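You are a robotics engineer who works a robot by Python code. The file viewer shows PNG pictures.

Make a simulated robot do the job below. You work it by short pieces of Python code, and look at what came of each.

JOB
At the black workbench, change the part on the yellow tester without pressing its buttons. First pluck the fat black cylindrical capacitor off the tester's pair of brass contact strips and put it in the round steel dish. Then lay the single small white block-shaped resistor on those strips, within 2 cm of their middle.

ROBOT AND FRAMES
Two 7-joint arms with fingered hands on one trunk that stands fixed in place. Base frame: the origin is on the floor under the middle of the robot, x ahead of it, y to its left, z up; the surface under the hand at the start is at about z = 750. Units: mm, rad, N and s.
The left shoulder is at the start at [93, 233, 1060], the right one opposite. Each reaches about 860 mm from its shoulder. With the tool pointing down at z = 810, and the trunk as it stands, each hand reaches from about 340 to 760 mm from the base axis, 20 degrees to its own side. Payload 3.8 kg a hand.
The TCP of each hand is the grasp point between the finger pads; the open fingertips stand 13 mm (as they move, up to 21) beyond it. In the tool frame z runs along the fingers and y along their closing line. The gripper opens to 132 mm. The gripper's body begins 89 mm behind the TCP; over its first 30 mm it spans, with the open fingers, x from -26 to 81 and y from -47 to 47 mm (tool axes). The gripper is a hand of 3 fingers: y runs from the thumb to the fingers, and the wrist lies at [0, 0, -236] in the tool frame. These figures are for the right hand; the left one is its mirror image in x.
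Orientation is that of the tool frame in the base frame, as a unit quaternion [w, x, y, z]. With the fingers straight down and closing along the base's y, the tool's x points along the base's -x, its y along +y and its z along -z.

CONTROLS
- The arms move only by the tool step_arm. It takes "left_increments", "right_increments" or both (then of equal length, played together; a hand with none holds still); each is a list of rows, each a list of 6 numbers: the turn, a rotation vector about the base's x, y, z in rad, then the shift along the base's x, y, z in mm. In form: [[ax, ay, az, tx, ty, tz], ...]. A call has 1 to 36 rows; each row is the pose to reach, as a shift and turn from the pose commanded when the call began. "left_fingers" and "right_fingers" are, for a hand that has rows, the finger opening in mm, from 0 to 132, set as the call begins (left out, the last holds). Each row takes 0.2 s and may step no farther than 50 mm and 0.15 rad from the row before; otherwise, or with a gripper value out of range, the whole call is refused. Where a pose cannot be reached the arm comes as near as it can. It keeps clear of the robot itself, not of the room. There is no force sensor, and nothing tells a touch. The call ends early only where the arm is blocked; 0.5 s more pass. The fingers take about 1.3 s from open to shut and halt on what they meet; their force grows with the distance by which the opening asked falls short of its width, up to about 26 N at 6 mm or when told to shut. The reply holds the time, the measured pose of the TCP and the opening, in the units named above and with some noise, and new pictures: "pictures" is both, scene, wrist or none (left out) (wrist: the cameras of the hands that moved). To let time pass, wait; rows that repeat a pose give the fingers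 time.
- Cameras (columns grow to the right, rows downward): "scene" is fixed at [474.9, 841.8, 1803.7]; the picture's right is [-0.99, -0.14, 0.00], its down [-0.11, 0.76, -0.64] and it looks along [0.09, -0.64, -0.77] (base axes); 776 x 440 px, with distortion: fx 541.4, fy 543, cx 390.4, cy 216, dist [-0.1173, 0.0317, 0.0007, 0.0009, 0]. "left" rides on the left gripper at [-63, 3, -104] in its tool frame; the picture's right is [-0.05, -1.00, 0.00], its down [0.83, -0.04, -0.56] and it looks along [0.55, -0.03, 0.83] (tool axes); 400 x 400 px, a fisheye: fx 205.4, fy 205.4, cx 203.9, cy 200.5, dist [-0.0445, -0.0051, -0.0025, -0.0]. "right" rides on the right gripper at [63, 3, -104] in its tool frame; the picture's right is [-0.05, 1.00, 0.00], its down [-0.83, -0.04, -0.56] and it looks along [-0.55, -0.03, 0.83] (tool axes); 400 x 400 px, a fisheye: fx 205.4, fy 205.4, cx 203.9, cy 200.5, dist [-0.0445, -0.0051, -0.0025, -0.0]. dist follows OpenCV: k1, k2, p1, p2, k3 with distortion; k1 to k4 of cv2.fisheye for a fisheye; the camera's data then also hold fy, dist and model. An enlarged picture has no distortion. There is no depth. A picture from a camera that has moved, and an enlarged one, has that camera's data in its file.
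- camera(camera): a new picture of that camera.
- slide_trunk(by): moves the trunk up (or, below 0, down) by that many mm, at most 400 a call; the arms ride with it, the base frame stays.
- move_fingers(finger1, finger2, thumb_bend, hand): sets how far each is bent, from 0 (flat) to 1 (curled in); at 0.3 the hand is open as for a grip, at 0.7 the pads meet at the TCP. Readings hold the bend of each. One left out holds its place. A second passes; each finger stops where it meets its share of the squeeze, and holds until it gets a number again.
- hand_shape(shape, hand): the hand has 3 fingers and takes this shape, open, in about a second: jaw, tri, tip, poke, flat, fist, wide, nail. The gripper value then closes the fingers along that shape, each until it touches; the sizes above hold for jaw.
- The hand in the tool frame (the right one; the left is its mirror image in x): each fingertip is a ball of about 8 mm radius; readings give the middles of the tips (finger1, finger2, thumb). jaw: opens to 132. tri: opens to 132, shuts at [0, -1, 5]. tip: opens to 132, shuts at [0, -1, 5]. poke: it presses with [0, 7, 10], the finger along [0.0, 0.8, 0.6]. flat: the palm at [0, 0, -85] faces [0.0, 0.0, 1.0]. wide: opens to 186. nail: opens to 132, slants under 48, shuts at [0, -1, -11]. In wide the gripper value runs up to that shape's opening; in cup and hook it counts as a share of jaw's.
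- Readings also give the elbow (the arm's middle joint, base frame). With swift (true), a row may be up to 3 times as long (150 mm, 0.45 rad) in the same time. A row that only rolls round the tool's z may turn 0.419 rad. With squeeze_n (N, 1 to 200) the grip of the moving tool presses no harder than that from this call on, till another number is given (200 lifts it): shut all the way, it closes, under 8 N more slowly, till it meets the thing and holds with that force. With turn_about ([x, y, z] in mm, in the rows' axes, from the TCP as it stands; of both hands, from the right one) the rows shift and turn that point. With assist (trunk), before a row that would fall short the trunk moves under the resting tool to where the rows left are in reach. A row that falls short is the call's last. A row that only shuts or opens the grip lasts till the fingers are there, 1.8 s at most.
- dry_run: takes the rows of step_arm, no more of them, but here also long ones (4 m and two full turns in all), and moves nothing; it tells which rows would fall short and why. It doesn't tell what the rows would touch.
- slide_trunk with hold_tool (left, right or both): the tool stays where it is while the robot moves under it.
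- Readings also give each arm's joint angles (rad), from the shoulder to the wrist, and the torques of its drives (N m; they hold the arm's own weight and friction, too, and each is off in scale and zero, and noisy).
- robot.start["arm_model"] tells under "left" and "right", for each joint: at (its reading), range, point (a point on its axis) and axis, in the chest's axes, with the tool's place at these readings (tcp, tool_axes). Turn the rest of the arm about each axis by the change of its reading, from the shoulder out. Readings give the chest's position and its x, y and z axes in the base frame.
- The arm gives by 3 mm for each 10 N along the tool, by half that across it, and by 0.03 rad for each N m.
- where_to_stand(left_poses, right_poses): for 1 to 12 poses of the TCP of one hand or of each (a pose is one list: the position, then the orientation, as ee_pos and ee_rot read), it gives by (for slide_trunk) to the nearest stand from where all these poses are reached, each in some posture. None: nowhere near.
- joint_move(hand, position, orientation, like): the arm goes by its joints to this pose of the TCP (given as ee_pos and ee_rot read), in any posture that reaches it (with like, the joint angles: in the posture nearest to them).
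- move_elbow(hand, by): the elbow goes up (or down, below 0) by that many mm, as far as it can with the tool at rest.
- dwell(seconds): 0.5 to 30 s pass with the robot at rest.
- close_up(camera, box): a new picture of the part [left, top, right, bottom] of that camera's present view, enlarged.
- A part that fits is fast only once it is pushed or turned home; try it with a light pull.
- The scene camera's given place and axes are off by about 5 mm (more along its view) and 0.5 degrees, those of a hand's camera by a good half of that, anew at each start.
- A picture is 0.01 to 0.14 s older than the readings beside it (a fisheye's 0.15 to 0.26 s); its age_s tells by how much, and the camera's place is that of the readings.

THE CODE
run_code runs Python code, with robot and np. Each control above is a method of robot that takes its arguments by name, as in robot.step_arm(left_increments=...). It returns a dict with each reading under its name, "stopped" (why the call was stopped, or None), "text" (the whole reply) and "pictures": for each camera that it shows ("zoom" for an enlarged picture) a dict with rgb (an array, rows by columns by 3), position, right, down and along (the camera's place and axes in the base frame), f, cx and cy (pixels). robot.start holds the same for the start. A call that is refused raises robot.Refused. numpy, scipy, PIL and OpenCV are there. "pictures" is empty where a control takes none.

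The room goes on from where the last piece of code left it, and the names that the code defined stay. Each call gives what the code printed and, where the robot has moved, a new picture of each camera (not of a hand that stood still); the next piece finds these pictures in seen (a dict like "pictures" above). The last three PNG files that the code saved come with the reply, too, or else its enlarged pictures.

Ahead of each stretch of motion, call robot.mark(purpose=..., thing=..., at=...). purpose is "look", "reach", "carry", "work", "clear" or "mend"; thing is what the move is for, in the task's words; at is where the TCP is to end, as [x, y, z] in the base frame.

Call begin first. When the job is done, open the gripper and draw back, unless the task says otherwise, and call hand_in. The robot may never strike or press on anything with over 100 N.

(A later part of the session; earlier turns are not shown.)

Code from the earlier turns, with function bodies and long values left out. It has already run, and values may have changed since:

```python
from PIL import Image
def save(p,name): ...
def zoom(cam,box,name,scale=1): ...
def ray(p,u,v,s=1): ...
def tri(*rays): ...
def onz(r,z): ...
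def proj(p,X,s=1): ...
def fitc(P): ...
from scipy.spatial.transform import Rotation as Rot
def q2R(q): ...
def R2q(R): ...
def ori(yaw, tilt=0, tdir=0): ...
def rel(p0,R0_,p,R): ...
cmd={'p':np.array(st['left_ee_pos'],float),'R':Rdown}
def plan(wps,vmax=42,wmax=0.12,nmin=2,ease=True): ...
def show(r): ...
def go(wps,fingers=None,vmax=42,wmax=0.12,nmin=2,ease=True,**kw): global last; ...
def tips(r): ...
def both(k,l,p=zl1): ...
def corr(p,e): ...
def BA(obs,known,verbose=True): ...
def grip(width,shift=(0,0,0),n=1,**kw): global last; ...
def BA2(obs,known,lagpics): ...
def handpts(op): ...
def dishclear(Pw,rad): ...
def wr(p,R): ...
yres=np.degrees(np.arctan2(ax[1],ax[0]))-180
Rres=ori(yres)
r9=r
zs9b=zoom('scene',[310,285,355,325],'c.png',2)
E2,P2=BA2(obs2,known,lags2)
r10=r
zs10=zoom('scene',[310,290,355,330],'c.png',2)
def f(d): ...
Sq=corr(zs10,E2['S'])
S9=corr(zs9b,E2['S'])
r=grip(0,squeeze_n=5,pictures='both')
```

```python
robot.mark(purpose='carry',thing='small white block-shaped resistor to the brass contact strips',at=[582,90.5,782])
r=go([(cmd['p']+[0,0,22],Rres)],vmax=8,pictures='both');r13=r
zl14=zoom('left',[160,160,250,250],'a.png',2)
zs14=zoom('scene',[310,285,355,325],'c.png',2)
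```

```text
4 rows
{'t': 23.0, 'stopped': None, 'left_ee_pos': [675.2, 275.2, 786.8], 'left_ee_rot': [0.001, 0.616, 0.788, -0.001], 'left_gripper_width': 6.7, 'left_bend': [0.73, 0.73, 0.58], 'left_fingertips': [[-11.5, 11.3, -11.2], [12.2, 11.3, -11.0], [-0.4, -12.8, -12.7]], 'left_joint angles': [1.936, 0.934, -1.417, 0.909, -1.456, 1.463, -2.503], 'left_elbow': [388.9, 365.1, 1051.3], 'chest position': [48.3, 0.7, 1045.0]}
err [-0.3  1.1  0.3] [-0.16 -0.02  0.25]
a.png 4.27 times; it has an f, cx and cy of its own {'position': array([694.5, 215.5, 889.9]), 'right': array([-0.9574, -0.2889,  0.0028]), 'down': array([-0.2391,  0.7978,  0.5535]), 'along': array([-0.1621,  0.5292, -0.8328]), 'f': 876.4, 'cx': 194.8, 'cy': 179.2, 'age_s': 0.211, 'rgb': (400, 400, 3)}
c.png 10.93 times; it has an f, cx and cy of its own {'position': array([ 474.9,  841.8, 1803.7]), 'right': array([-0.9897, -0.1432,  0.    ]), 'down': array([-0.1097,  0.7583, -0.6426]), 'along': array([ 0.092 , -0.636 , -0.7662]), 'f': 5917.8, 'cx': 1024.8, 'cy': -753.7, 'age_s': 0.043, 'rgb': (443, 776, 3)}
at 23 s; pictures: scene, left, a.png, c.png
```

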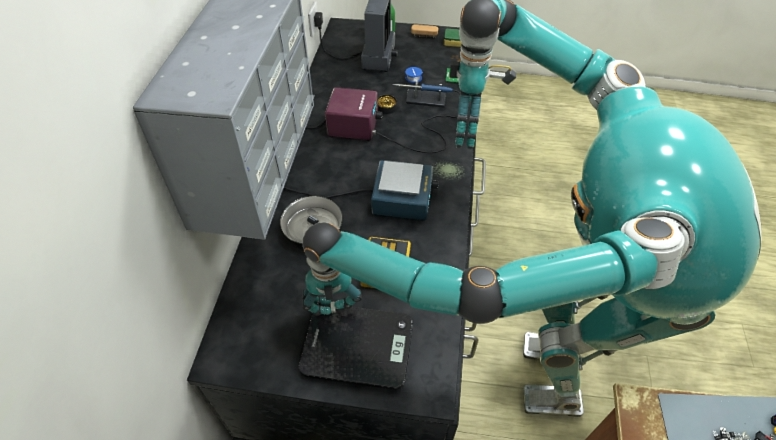

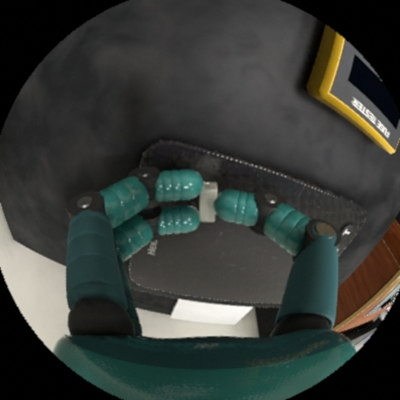

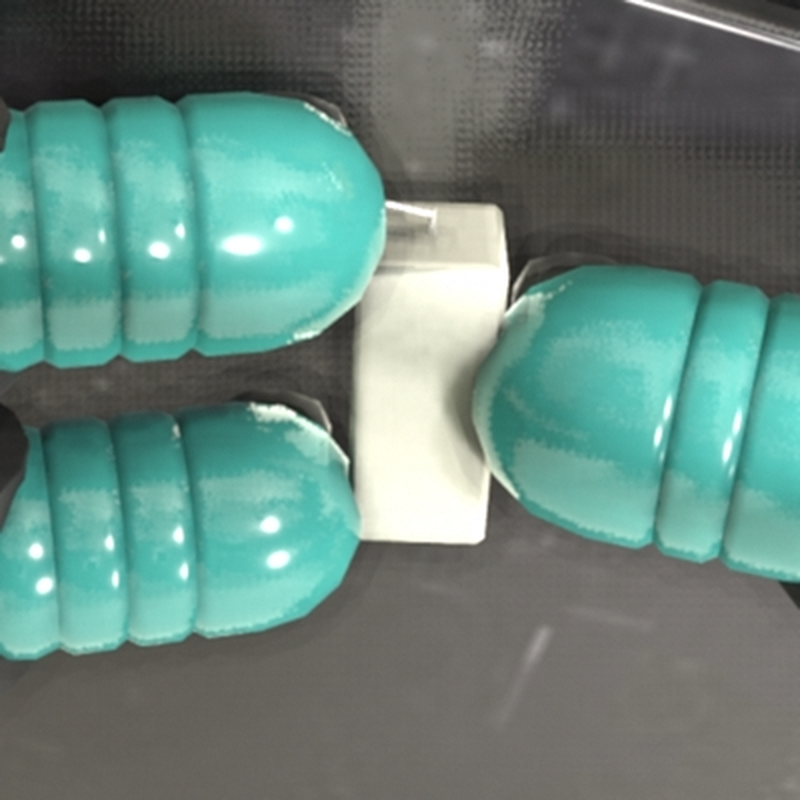

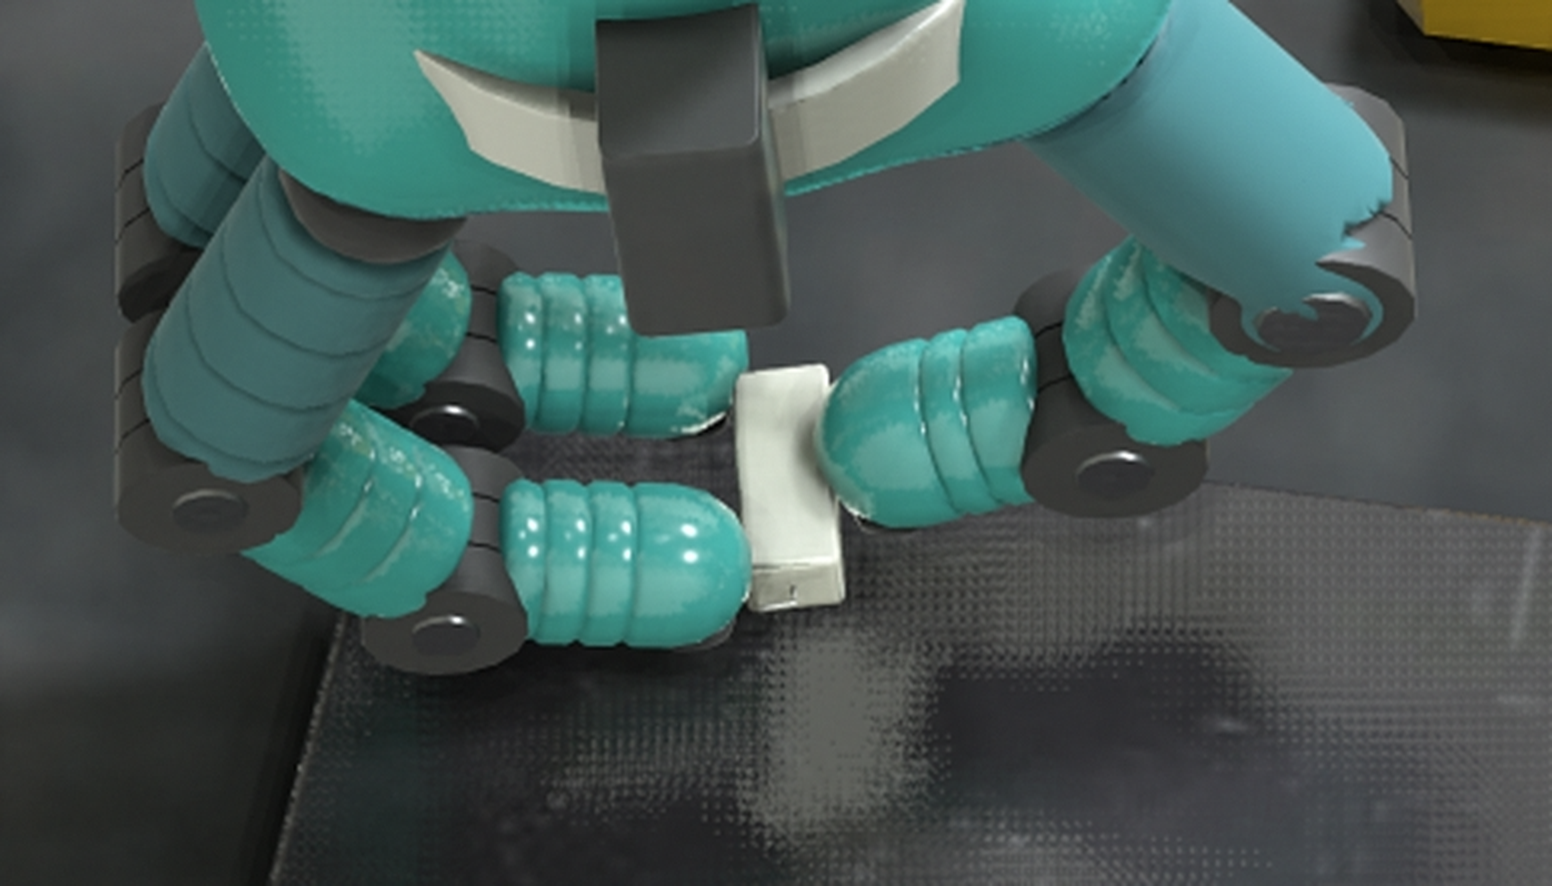

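```python
Rpl=ori(-1.5)
ppl=np.array([582.0,90.8,782.5])
wps=[([668,258,808],ori(yres+5)),([615,140,818],ori(-20)),(ppl+[0,0,17],Rpl)]
rows=plan(wps,vmax=26,wmax=0.135)
print(robot.dry_run(left_increments=rows.tolist())['text'])
Hc=handpts(8)
for row in rows:
    R=Rot.from_rotvec(row[:3])*cmd['R'];p=cmd['p']+row[3:];W=R.apply(Hc[:,:3])+p
    print(p.round(0),(W[:,2]-Hc[:,3]).min().round(1),end=' | ')
robot.mark(purpose='carry',thing='small white block-shaped resistor to the brass contact strips',at=ppl.tolist())
r=go(wps,vmax=26,wmax=0.135,pictures='both');r14=r
zl15=zoom('left',[150,140,260,250],'a.png',2)
zs15=zoom('scene',[365,220,410,265],'c.png',2)
```

```text
every row is in reach
left fingertips at the last pose, as now bent (base frame): [[594.0, 102.0, 810.0], [570.0, 103.0, 810.0], [582.0, 79.0, 811.0]]
[674. 270. 793.] 795.8 | [671. 264. 803.] 805.5 | [667. 256. 808.] 810.8 | [662. 245. 811.] 812.8 | [657. 234. 812.] 814.8 | [652. 220. 814.] 816.5 | [646. 205. 816.] 817.9 | [639. 190. 817.] 819.0 | [632. 174. 817.] 819.8 | [625. 158. 818.] 820.2 | [617. 143. 818.] 820.3 | [609. 129. 817.] 818.8 | [600. 116. 812.] 814.3 | [593. 105. 807.] 809.1 | [586.  97. 802.] 804.8 | [582.  91. 800.] 801.8 | 16 rows
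{'t': 26.6, 'stopped': None, 'left_ee_pos': [581.6, 92.6, 798.9], 'left_ee_rot': [0.0, 0.014, 1.0, 0.0], 'left_gripper_width': 6.7, 'left_bend': [0.73, 0.73, 0.58], 'left_fingertips': [[-11.5, 11.3, -11.2], [12.2, 11.3, -11.0], [-0.4, -12.8, -12.7]], 'left_joint angles': [2.063, 0.843, -1.504, 1.428, -1.445, 1.41, -0.576], 'left_elbow': [399.2, 327.9, 1077.0], 'chest position': [47.8, 0.3, 1045.8]}
err [-0.4  1.8 -0.6] [ 0.   0.  -0.1]
a.png 3.41 times; it has an f, cx and cy of its own {'position': array([644.8,  93.4, 903.7]), 'right': array([ 0.0224, -0.9997, -0.0001]), 'down': array([-0.8314, -0.0187,  0.5552]), 'along': array([-0.5551, -0.0123, -0.8317]), 'f': 701.4, 'cx': 195.4, 'cy': 220.9, 'age_s': 0.222, 'rgb': (400, 400, 3)}
c.png 9.84 times; it has an f, cx and cy of its own {'position': array([ 474.9,  841.8, 1803.7]), 'right': array([-0.9897, -0.1432,  0.    ]), 'down': array([-0.1097,  0.7583, -0.6426]), 'along': array([ 0.092 , -0.636 , -0.7662]), 'f': 5328.3, 'cx': 416.8, 'cy': -39.0, 'age_s': 0.02, 'rgb': (443, 776, 3)}
at 27 s; pictures: scene, left, a.png, c.png
```

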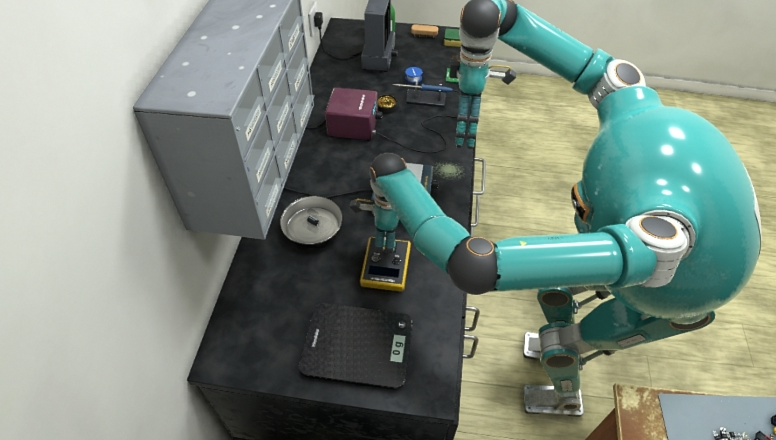

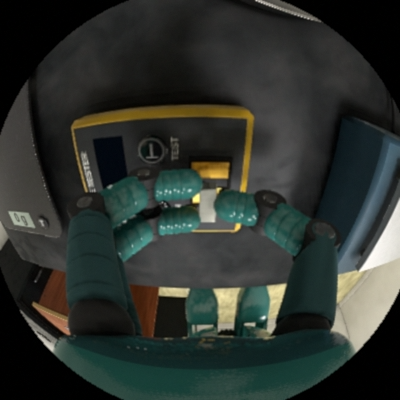

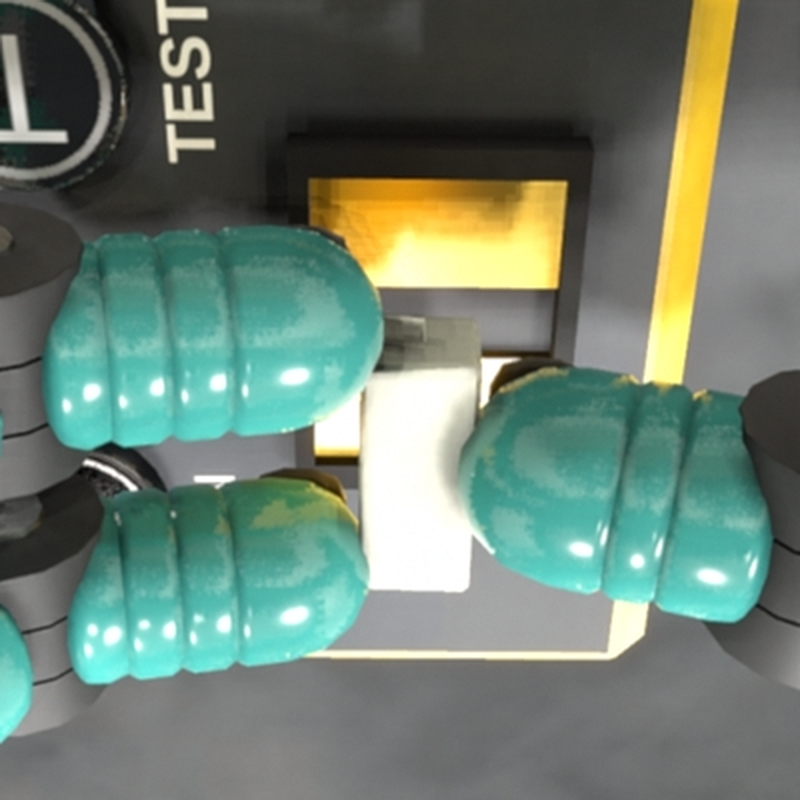

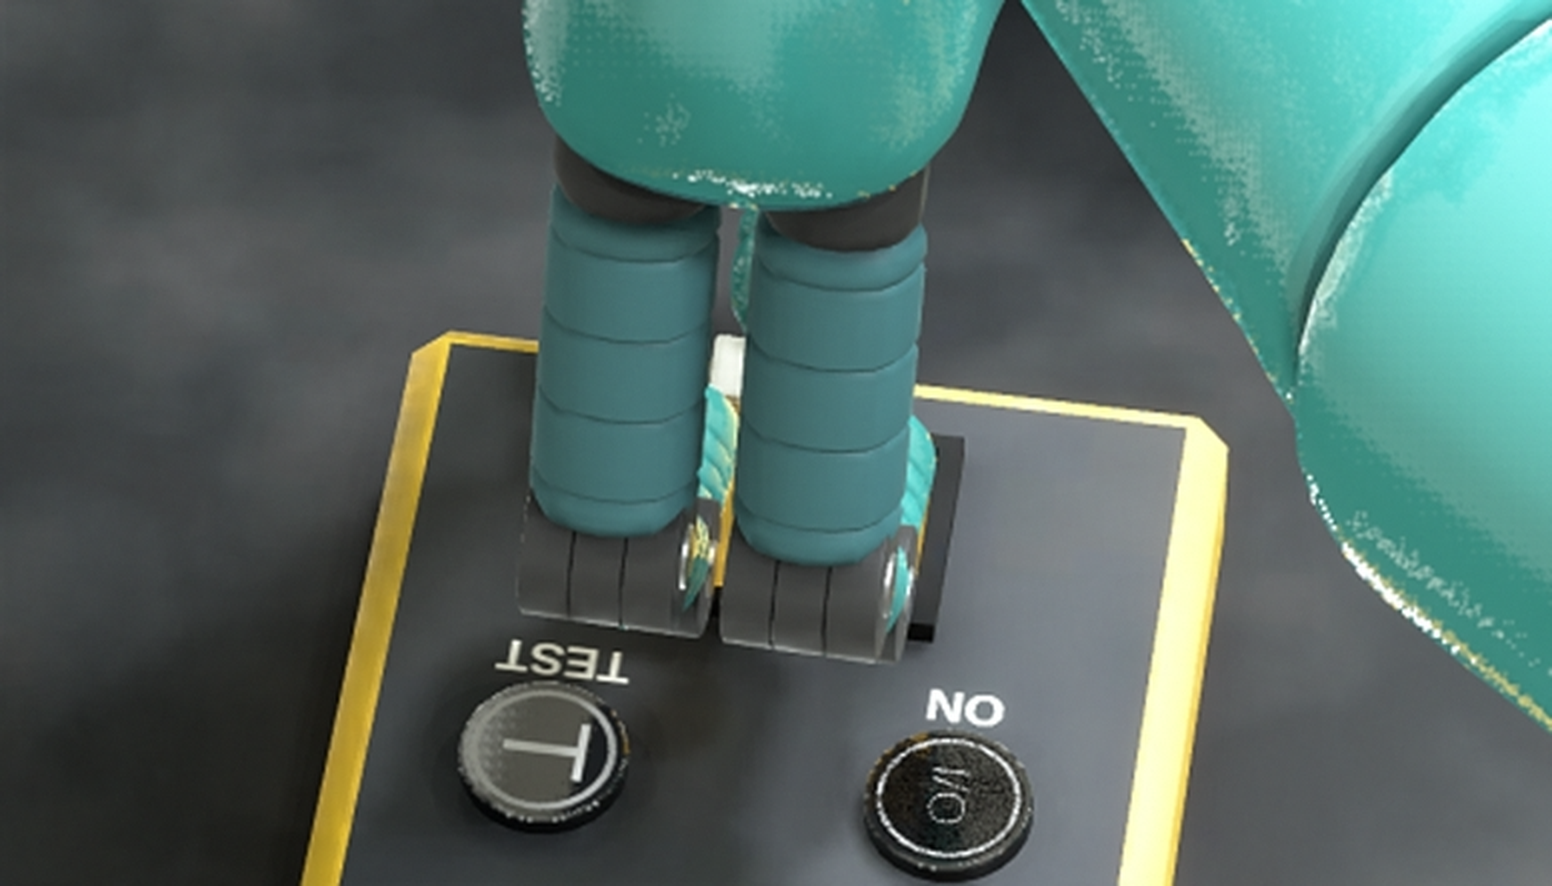

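```python
ppl=np.array([581.9,90.0,782.1])
robot.mark(purpose='carry',thing='small white block-shaped resistor onto the brass contact strips',at=ppl.tolist())
r=go([(ppl,Rpl)],vmax=5,pictures='both');r15=r
for t in tips(r):print(t.round(1))
print(r['left_joint torques'],r14['left_joint torques'])
zl16=zoom('left',[150,140,260,250],'a.png',2)
zs16=zoom('scene',[365,225,410,270],'c.png',2)
```

```text
5 rows
{'t': 27.8, 'stopped': None, 'left_ee_pos': [582.0, 89.9, 781.7], 'left_ee_rot': [0.0, 0.014, 1.0, 0.0], 'left_gripper_width': 6.7, 'left_bend': [0.73, 0.73, 0.58], 'left_fingertips': [[-11.5, 11.3, -11.2], [12.2, 11.3, -11.0], [-0.4, -12.8, -12.7]], 'left_joint angles': [2.037, 0.829, -1.513, 1.421, -1.464, 1.384, -0.576], 'left_elbow': [402.2, 322.3, 1069.9], 'chest position': [47.8, 0.3, 1045.8]}
err [ 0.1 -0.1 -0.4] [ 0.   0.  -0.1]
[593.8 100.9 792.9]
[570.1 101.5 792.7]
[582.   77.1 794.4]
[16.1, 4.2, 8.06, -1.18, -0.06, 0.21, 0.01] [16.11, 4.2, 8.26, -0.85, 0.0, 0.17, -0.06]
a.png 3.41 times; it has an f, cx and cy of its own {'position': array([644.4,  91.8, 886.3]), 'right': array([ 0.0214, -0.9998, -0.001 ]), 'down': array([-0.8322, -0.0183,  0.5543]), 'along': array([-0.5542, -0.0111, -0.8324]), 'f': 701.4, 'cx': 195.4, 'cy': 220.9, 'age_s': 0.203, 'rgb': (400, 400, 3)}
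c.png 9.84 times; it has an f, cx and cy of its own {'position': array([ 474.9,  841.8, 1803.7]), 'right': array([-0.9897, -0.1432,  0.    ]), 'down': array([-0.1097,  0.7583, -0.6426]), 'along': array([ 0.092 , -0.636 , -0.7662]), 'f': 5328.3, 'cx': 416.8, 'cy': -88.3, 'age_s': 0.035, 'rgb': (443, 776, 3)}
at 28 s; pictures: scene, left, a.png, c.png
```

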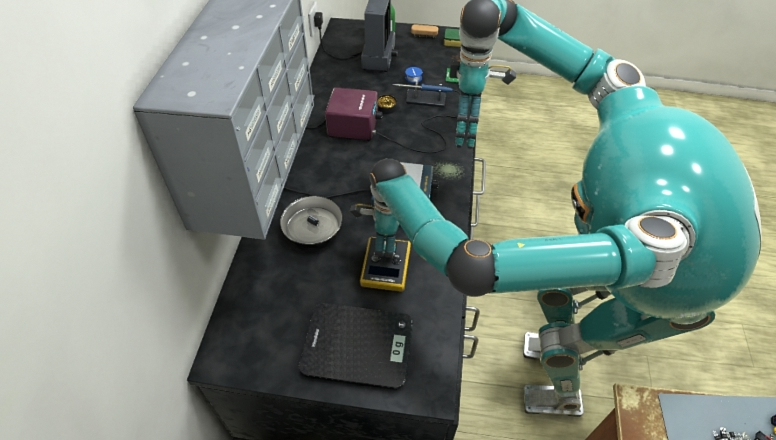

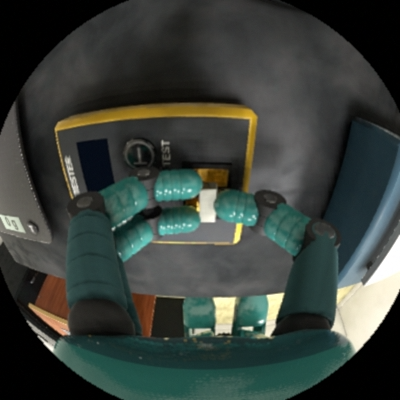

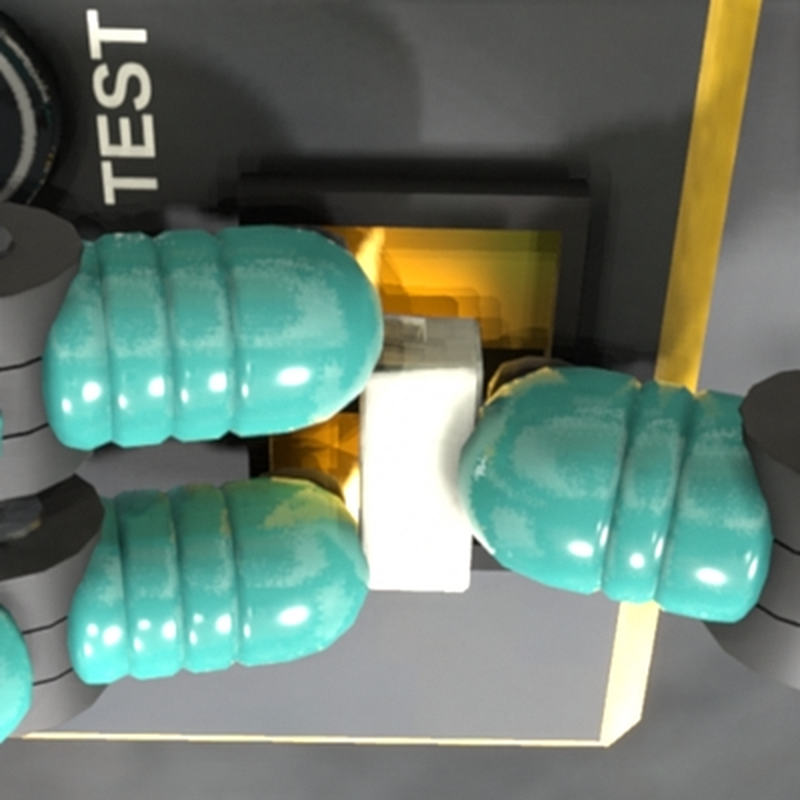

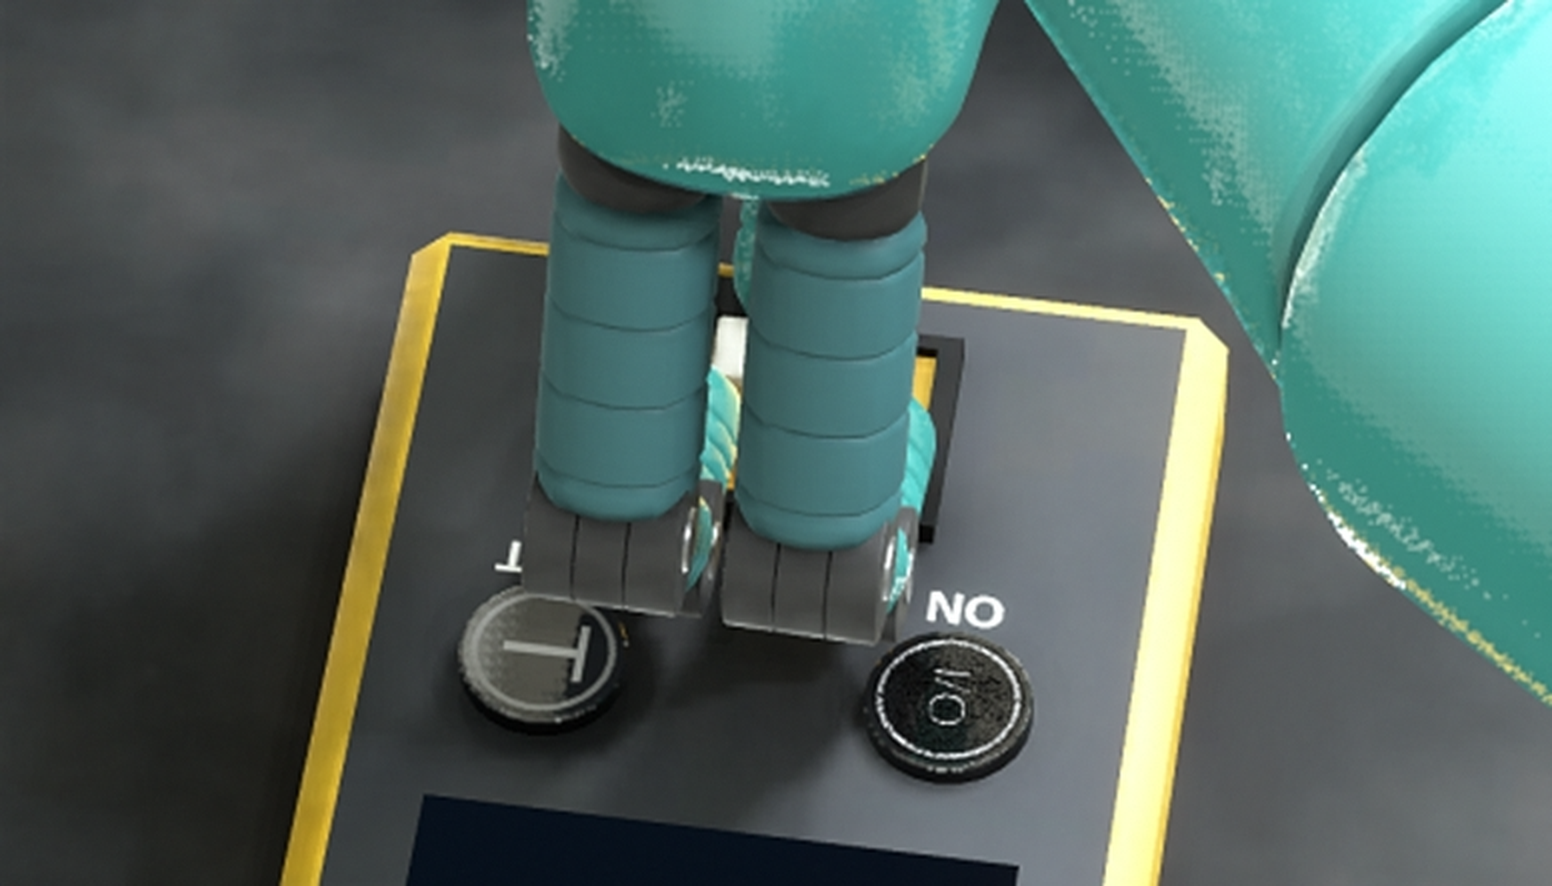

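```python
robot.mark(purpose='clear',thing='small white block-shaped resistor',at=ppl.tolist())
r=grip(18,pictures='both')
zl17=zoom('left',[150,140,260,250],'a.png',2)
```

```text
{'t': 29.0, 'stopped': None, 'left_ee_pos': [582.1, 89.9, 782.1], 'left_ee_rot': [0.0, 0.014, 1.0, 0.0], 'left_gripper_width': 17.2, 'left_bend': [0.7, 0.7, 0.54], 'left_fingertips': [[-11.9, 17.6, -11.6], [11.4, 17.3, -11.0], [0.1, -18.6, -12.0]], 'left_joint angles': [2.037, 0.829, -1.513, 1.421, -1.464, 1.386, -0.576], 'left_elbow': [402.2, 322.3, 1069.9], 'chest position': [47.8, 0.3, 1045.8]}
[594.5 107.2 793.7]
[571.2 107.5 793.1]
[581.5  71.3 794.1]
a.png 3.41 times; it has an f, cx and cy of its own {'position': array([644.4,  91.8, 886.7]), 'right': array([ 0.0214, -0.9998, -0.0009]), 'down': array([-0.8324, -0.0183,  0.554 ]), 'along': array([-0.5539, -0.0112, -0.8326]), 'f': 701.4, 'cx': 195.4, 'cy': 220.9, 'age_s': 0.2, 'rgb': (400, 400, 3)}
at 29 s; pictures: scene, left, a.png
```

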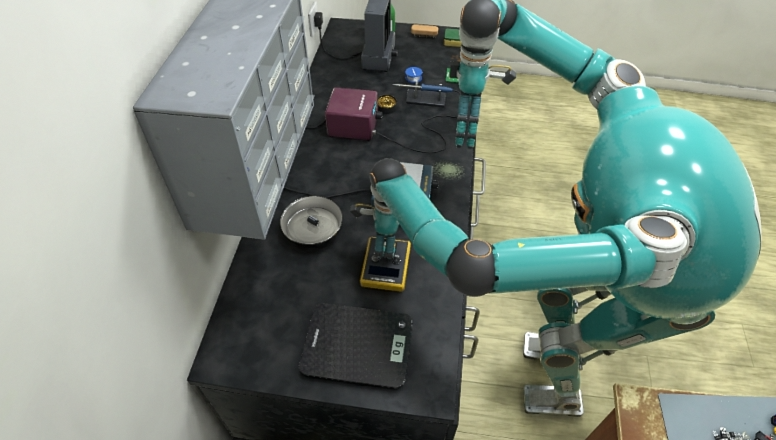

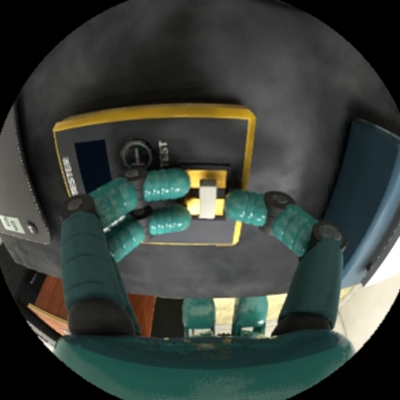

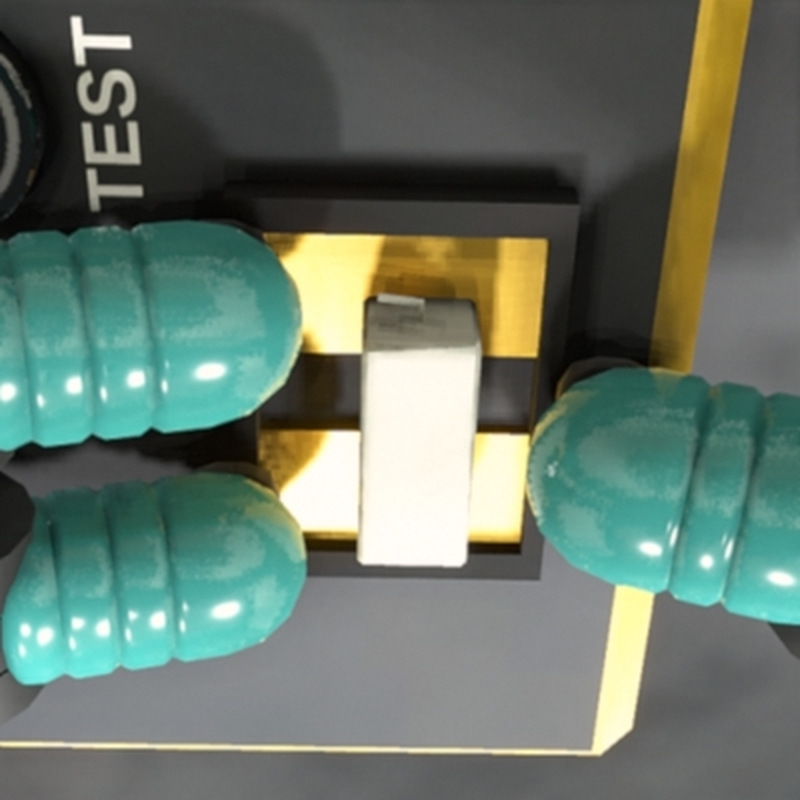

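```python
pend=[500,190,960]
robot.mark(purpose='clear',thing='small white block-shaped resistor',at=pend)
r=go([(cmd['p']+[0,0,55],Rpl)],vmax=22,pictures='none')
r=go([(pend,ori(0))],fingers=132,vmax=40,pictures='both')
zf=zoom('scene',[355,228,420,298],'a.png',2)
zd=zoom('scene',[270,185,350,255],'b.png',1)
Sf=corr(zf,E2['S'])
print('strips middle px',proj(Sf,[582,90.5,782.3],2).round(0),'top of resistor if centred',proj(Sf,[582,90.5,791],2).round(0))
a=robot.start['pictures']['scene']['rgb'];b=robot.camera(camera='scene')['pictures']['scene']['rgb']
Image.fromarray(np.hstack([a[:, 180:490],b[:,180:490]])).resize((1240,880),Image.LANCZOS).save('c.png')
```

```text
4 rows
{'t': 30.2, 'stopped': None, 'left_ee_pos': [580.8, 91.1, 837.0], 'left_ee_rot': [0.001, 0.014, 1.0, 0.0], 'left_gripper_width': 17.5, 'left_bend': [0.7, 0.7, 0.54], 'left_fingertips': [[-11.9, 17.6, -11.6], [11.4, 17.3, -11.0], [0.1, -18.6, -12.0]], 'left_joint angles': [2.114, 0.859, -1.47, 1.426, -1.41, 1.477, -0.581], 'left_elbow': [399.8, 329.0, 1096.6], 'chest position': [47.7, 0.3, 1045.8]}
err [-1.1  1.1 -0.1] [-0.   -0.11 -0.1 ]
6 rows
{'t': 31.8, 'stopped': None, 'left_ee_pos': [499.6, 191.6, 960.4], 'left_ee_rot': [0.001, -0.001, 1.0, 0.002], 'left_gripper_width': 130.7, 'left_bend': [0.3, 0.3, 0.31], 'left_fingertips': [[-11.5, 73.8, 4.5], [11.8, 73.9, 5.1], [0.2, -75.4, 3.2]], 'left_joint angles': [2.258, 1.276, -1.368, 1.806, -1.234, 1.67, -0.52], 'left_elbow': [328.6, 433.3, 1158.9], 'chest position': [46.7, 0.3, 1046.6]}
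err [-0.4  1.6  0.4] [ 0.23 -0.11  0.11]
a.png 6.31 times; it has an f, cx and cy of its own {'position': array([ 474.9,  841.8, 1803.7]), 'right': array([-0.9897, -0.1432,  0.    ]), 'down': array([-0.1097,  0.7583, -0.6426]), 'along': array([ 0.092 , -0.636 , -0.7662]), 'f': 3418.7, 'cx': 406.5, 'cy': -75.5, 'age_s': 0.044, 'rgb': (443, 776, 3)}
b.png 6.29 times; it has an f, cx and cy of its own {'position': array([ 474.9,  841.8, 1803.7]), 'right': array([-0.9897, -0.1432,  0.    ]), 'down': array([-0.1097,  0.7583, -0.6426]), 'along': array([ 0.092 , -0.636 , -0.7662]), 'f': 3405.9, 'cx': 896.5, 'cy': 196.0, 'age_s': 0.044, 'rgb': (443, 776, 3)}
strips middle px [787. 237.] top of resistor if centred [787. 209.]
at 32 s; pictures: scene, left, a.png, b.png, c.png
```

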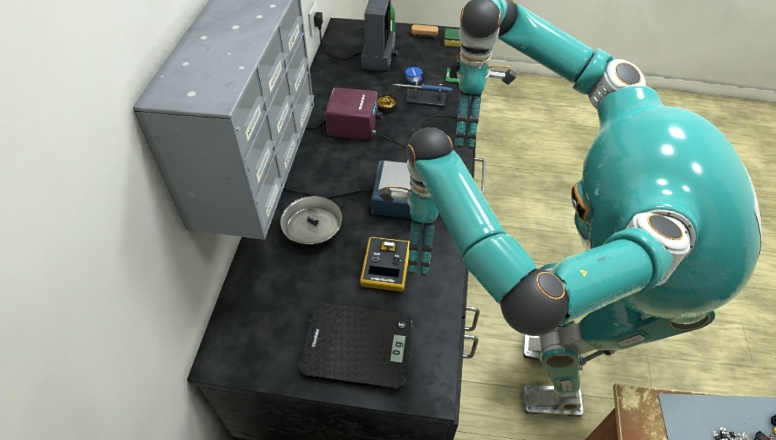

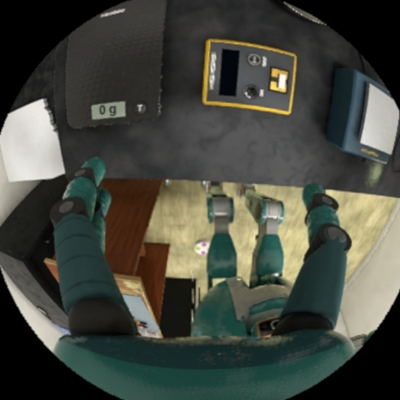

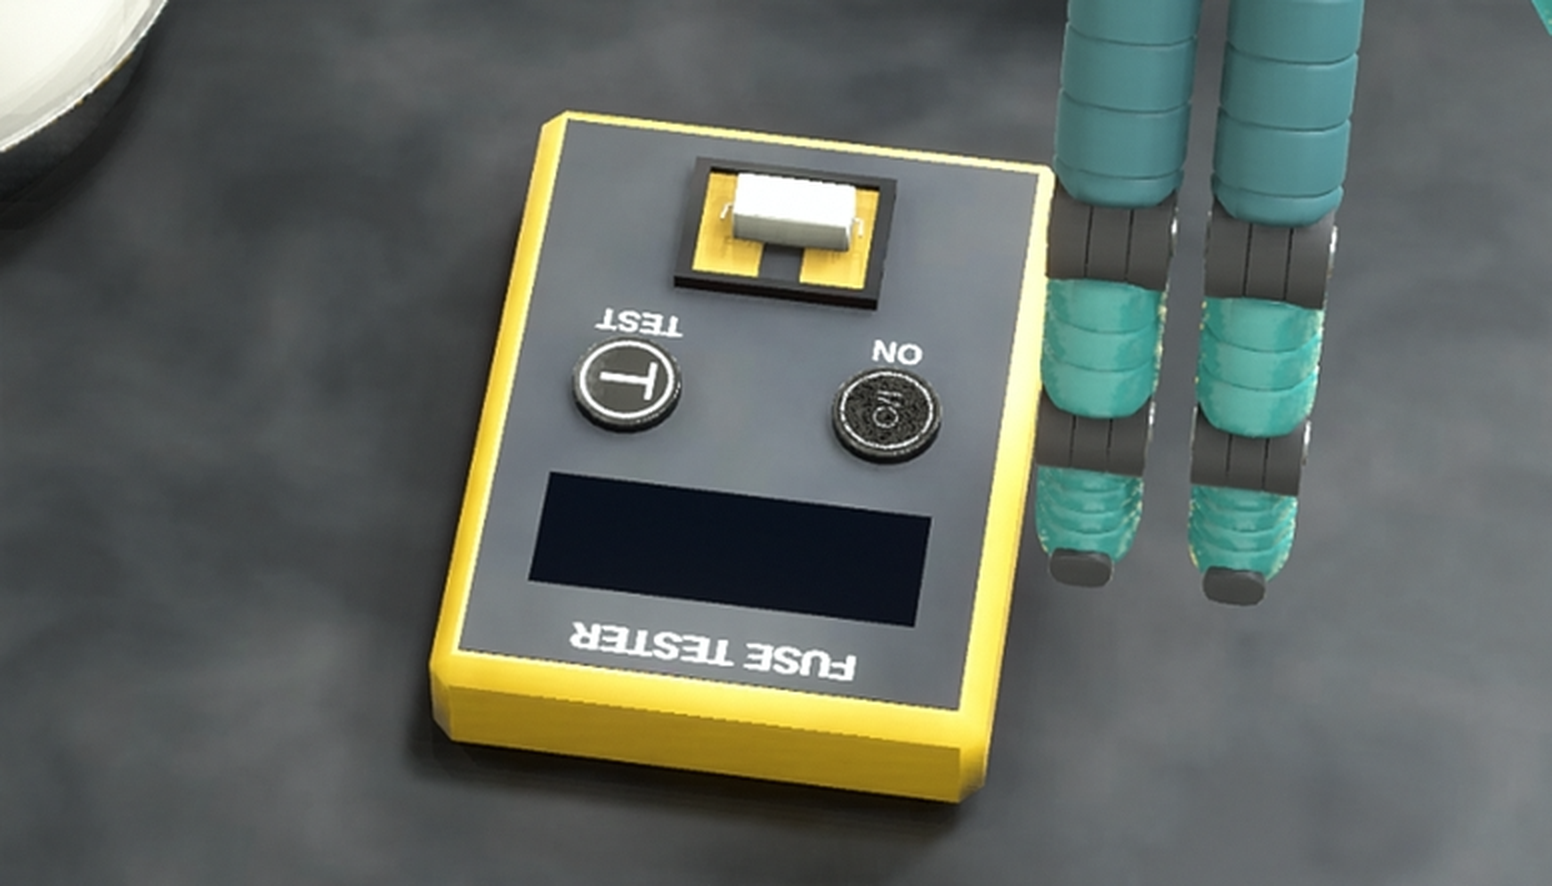

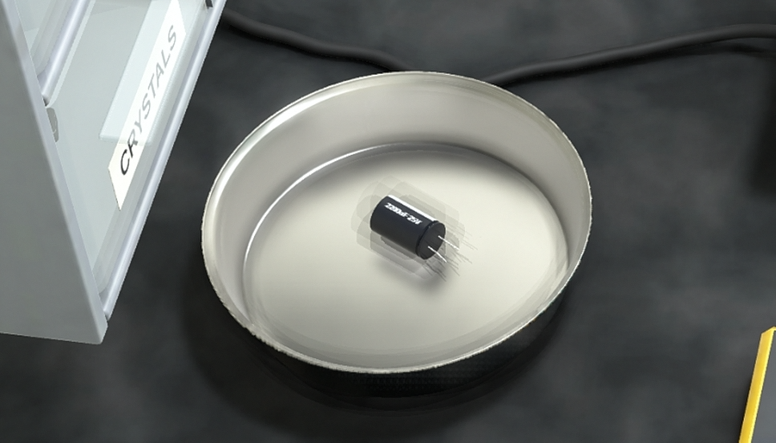

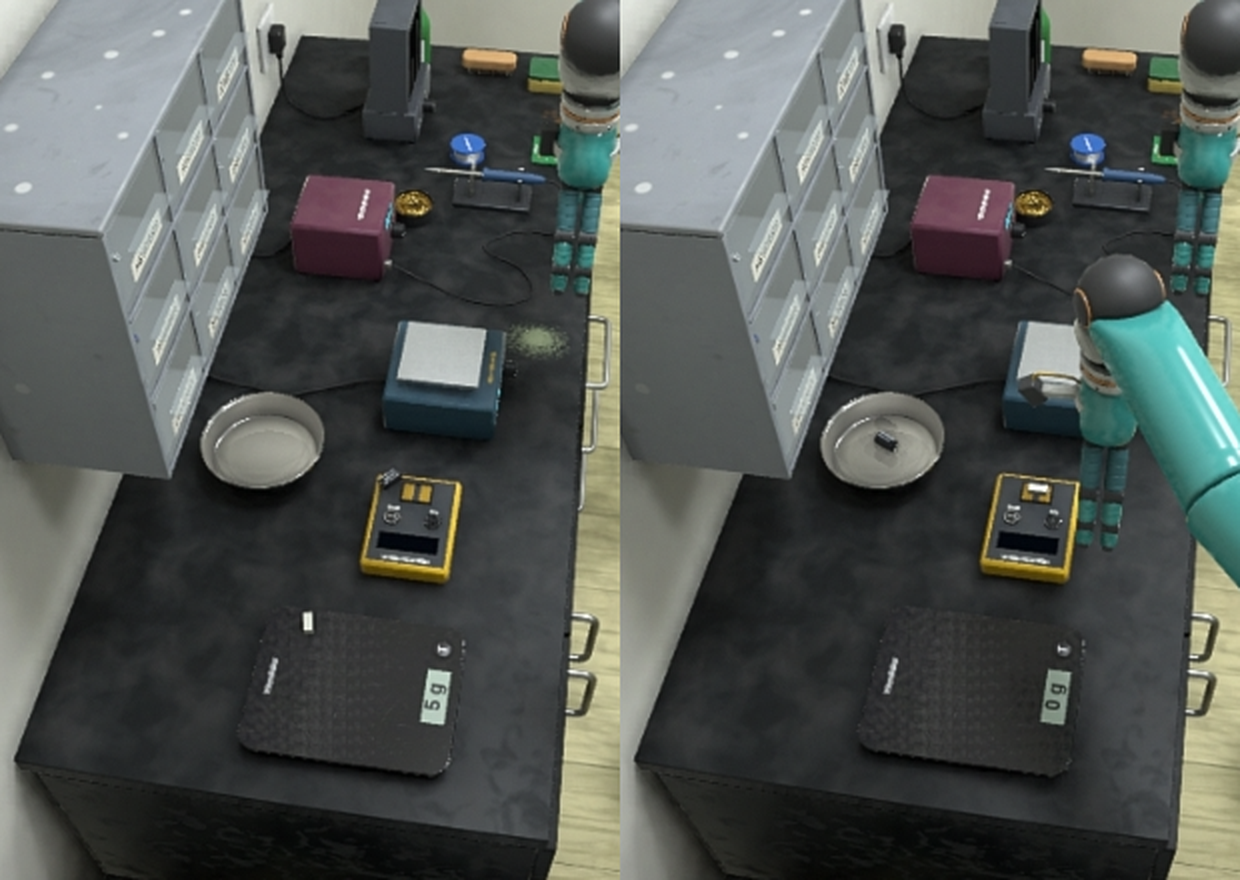

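Request:
hand_in()

```text
Handed in.
```

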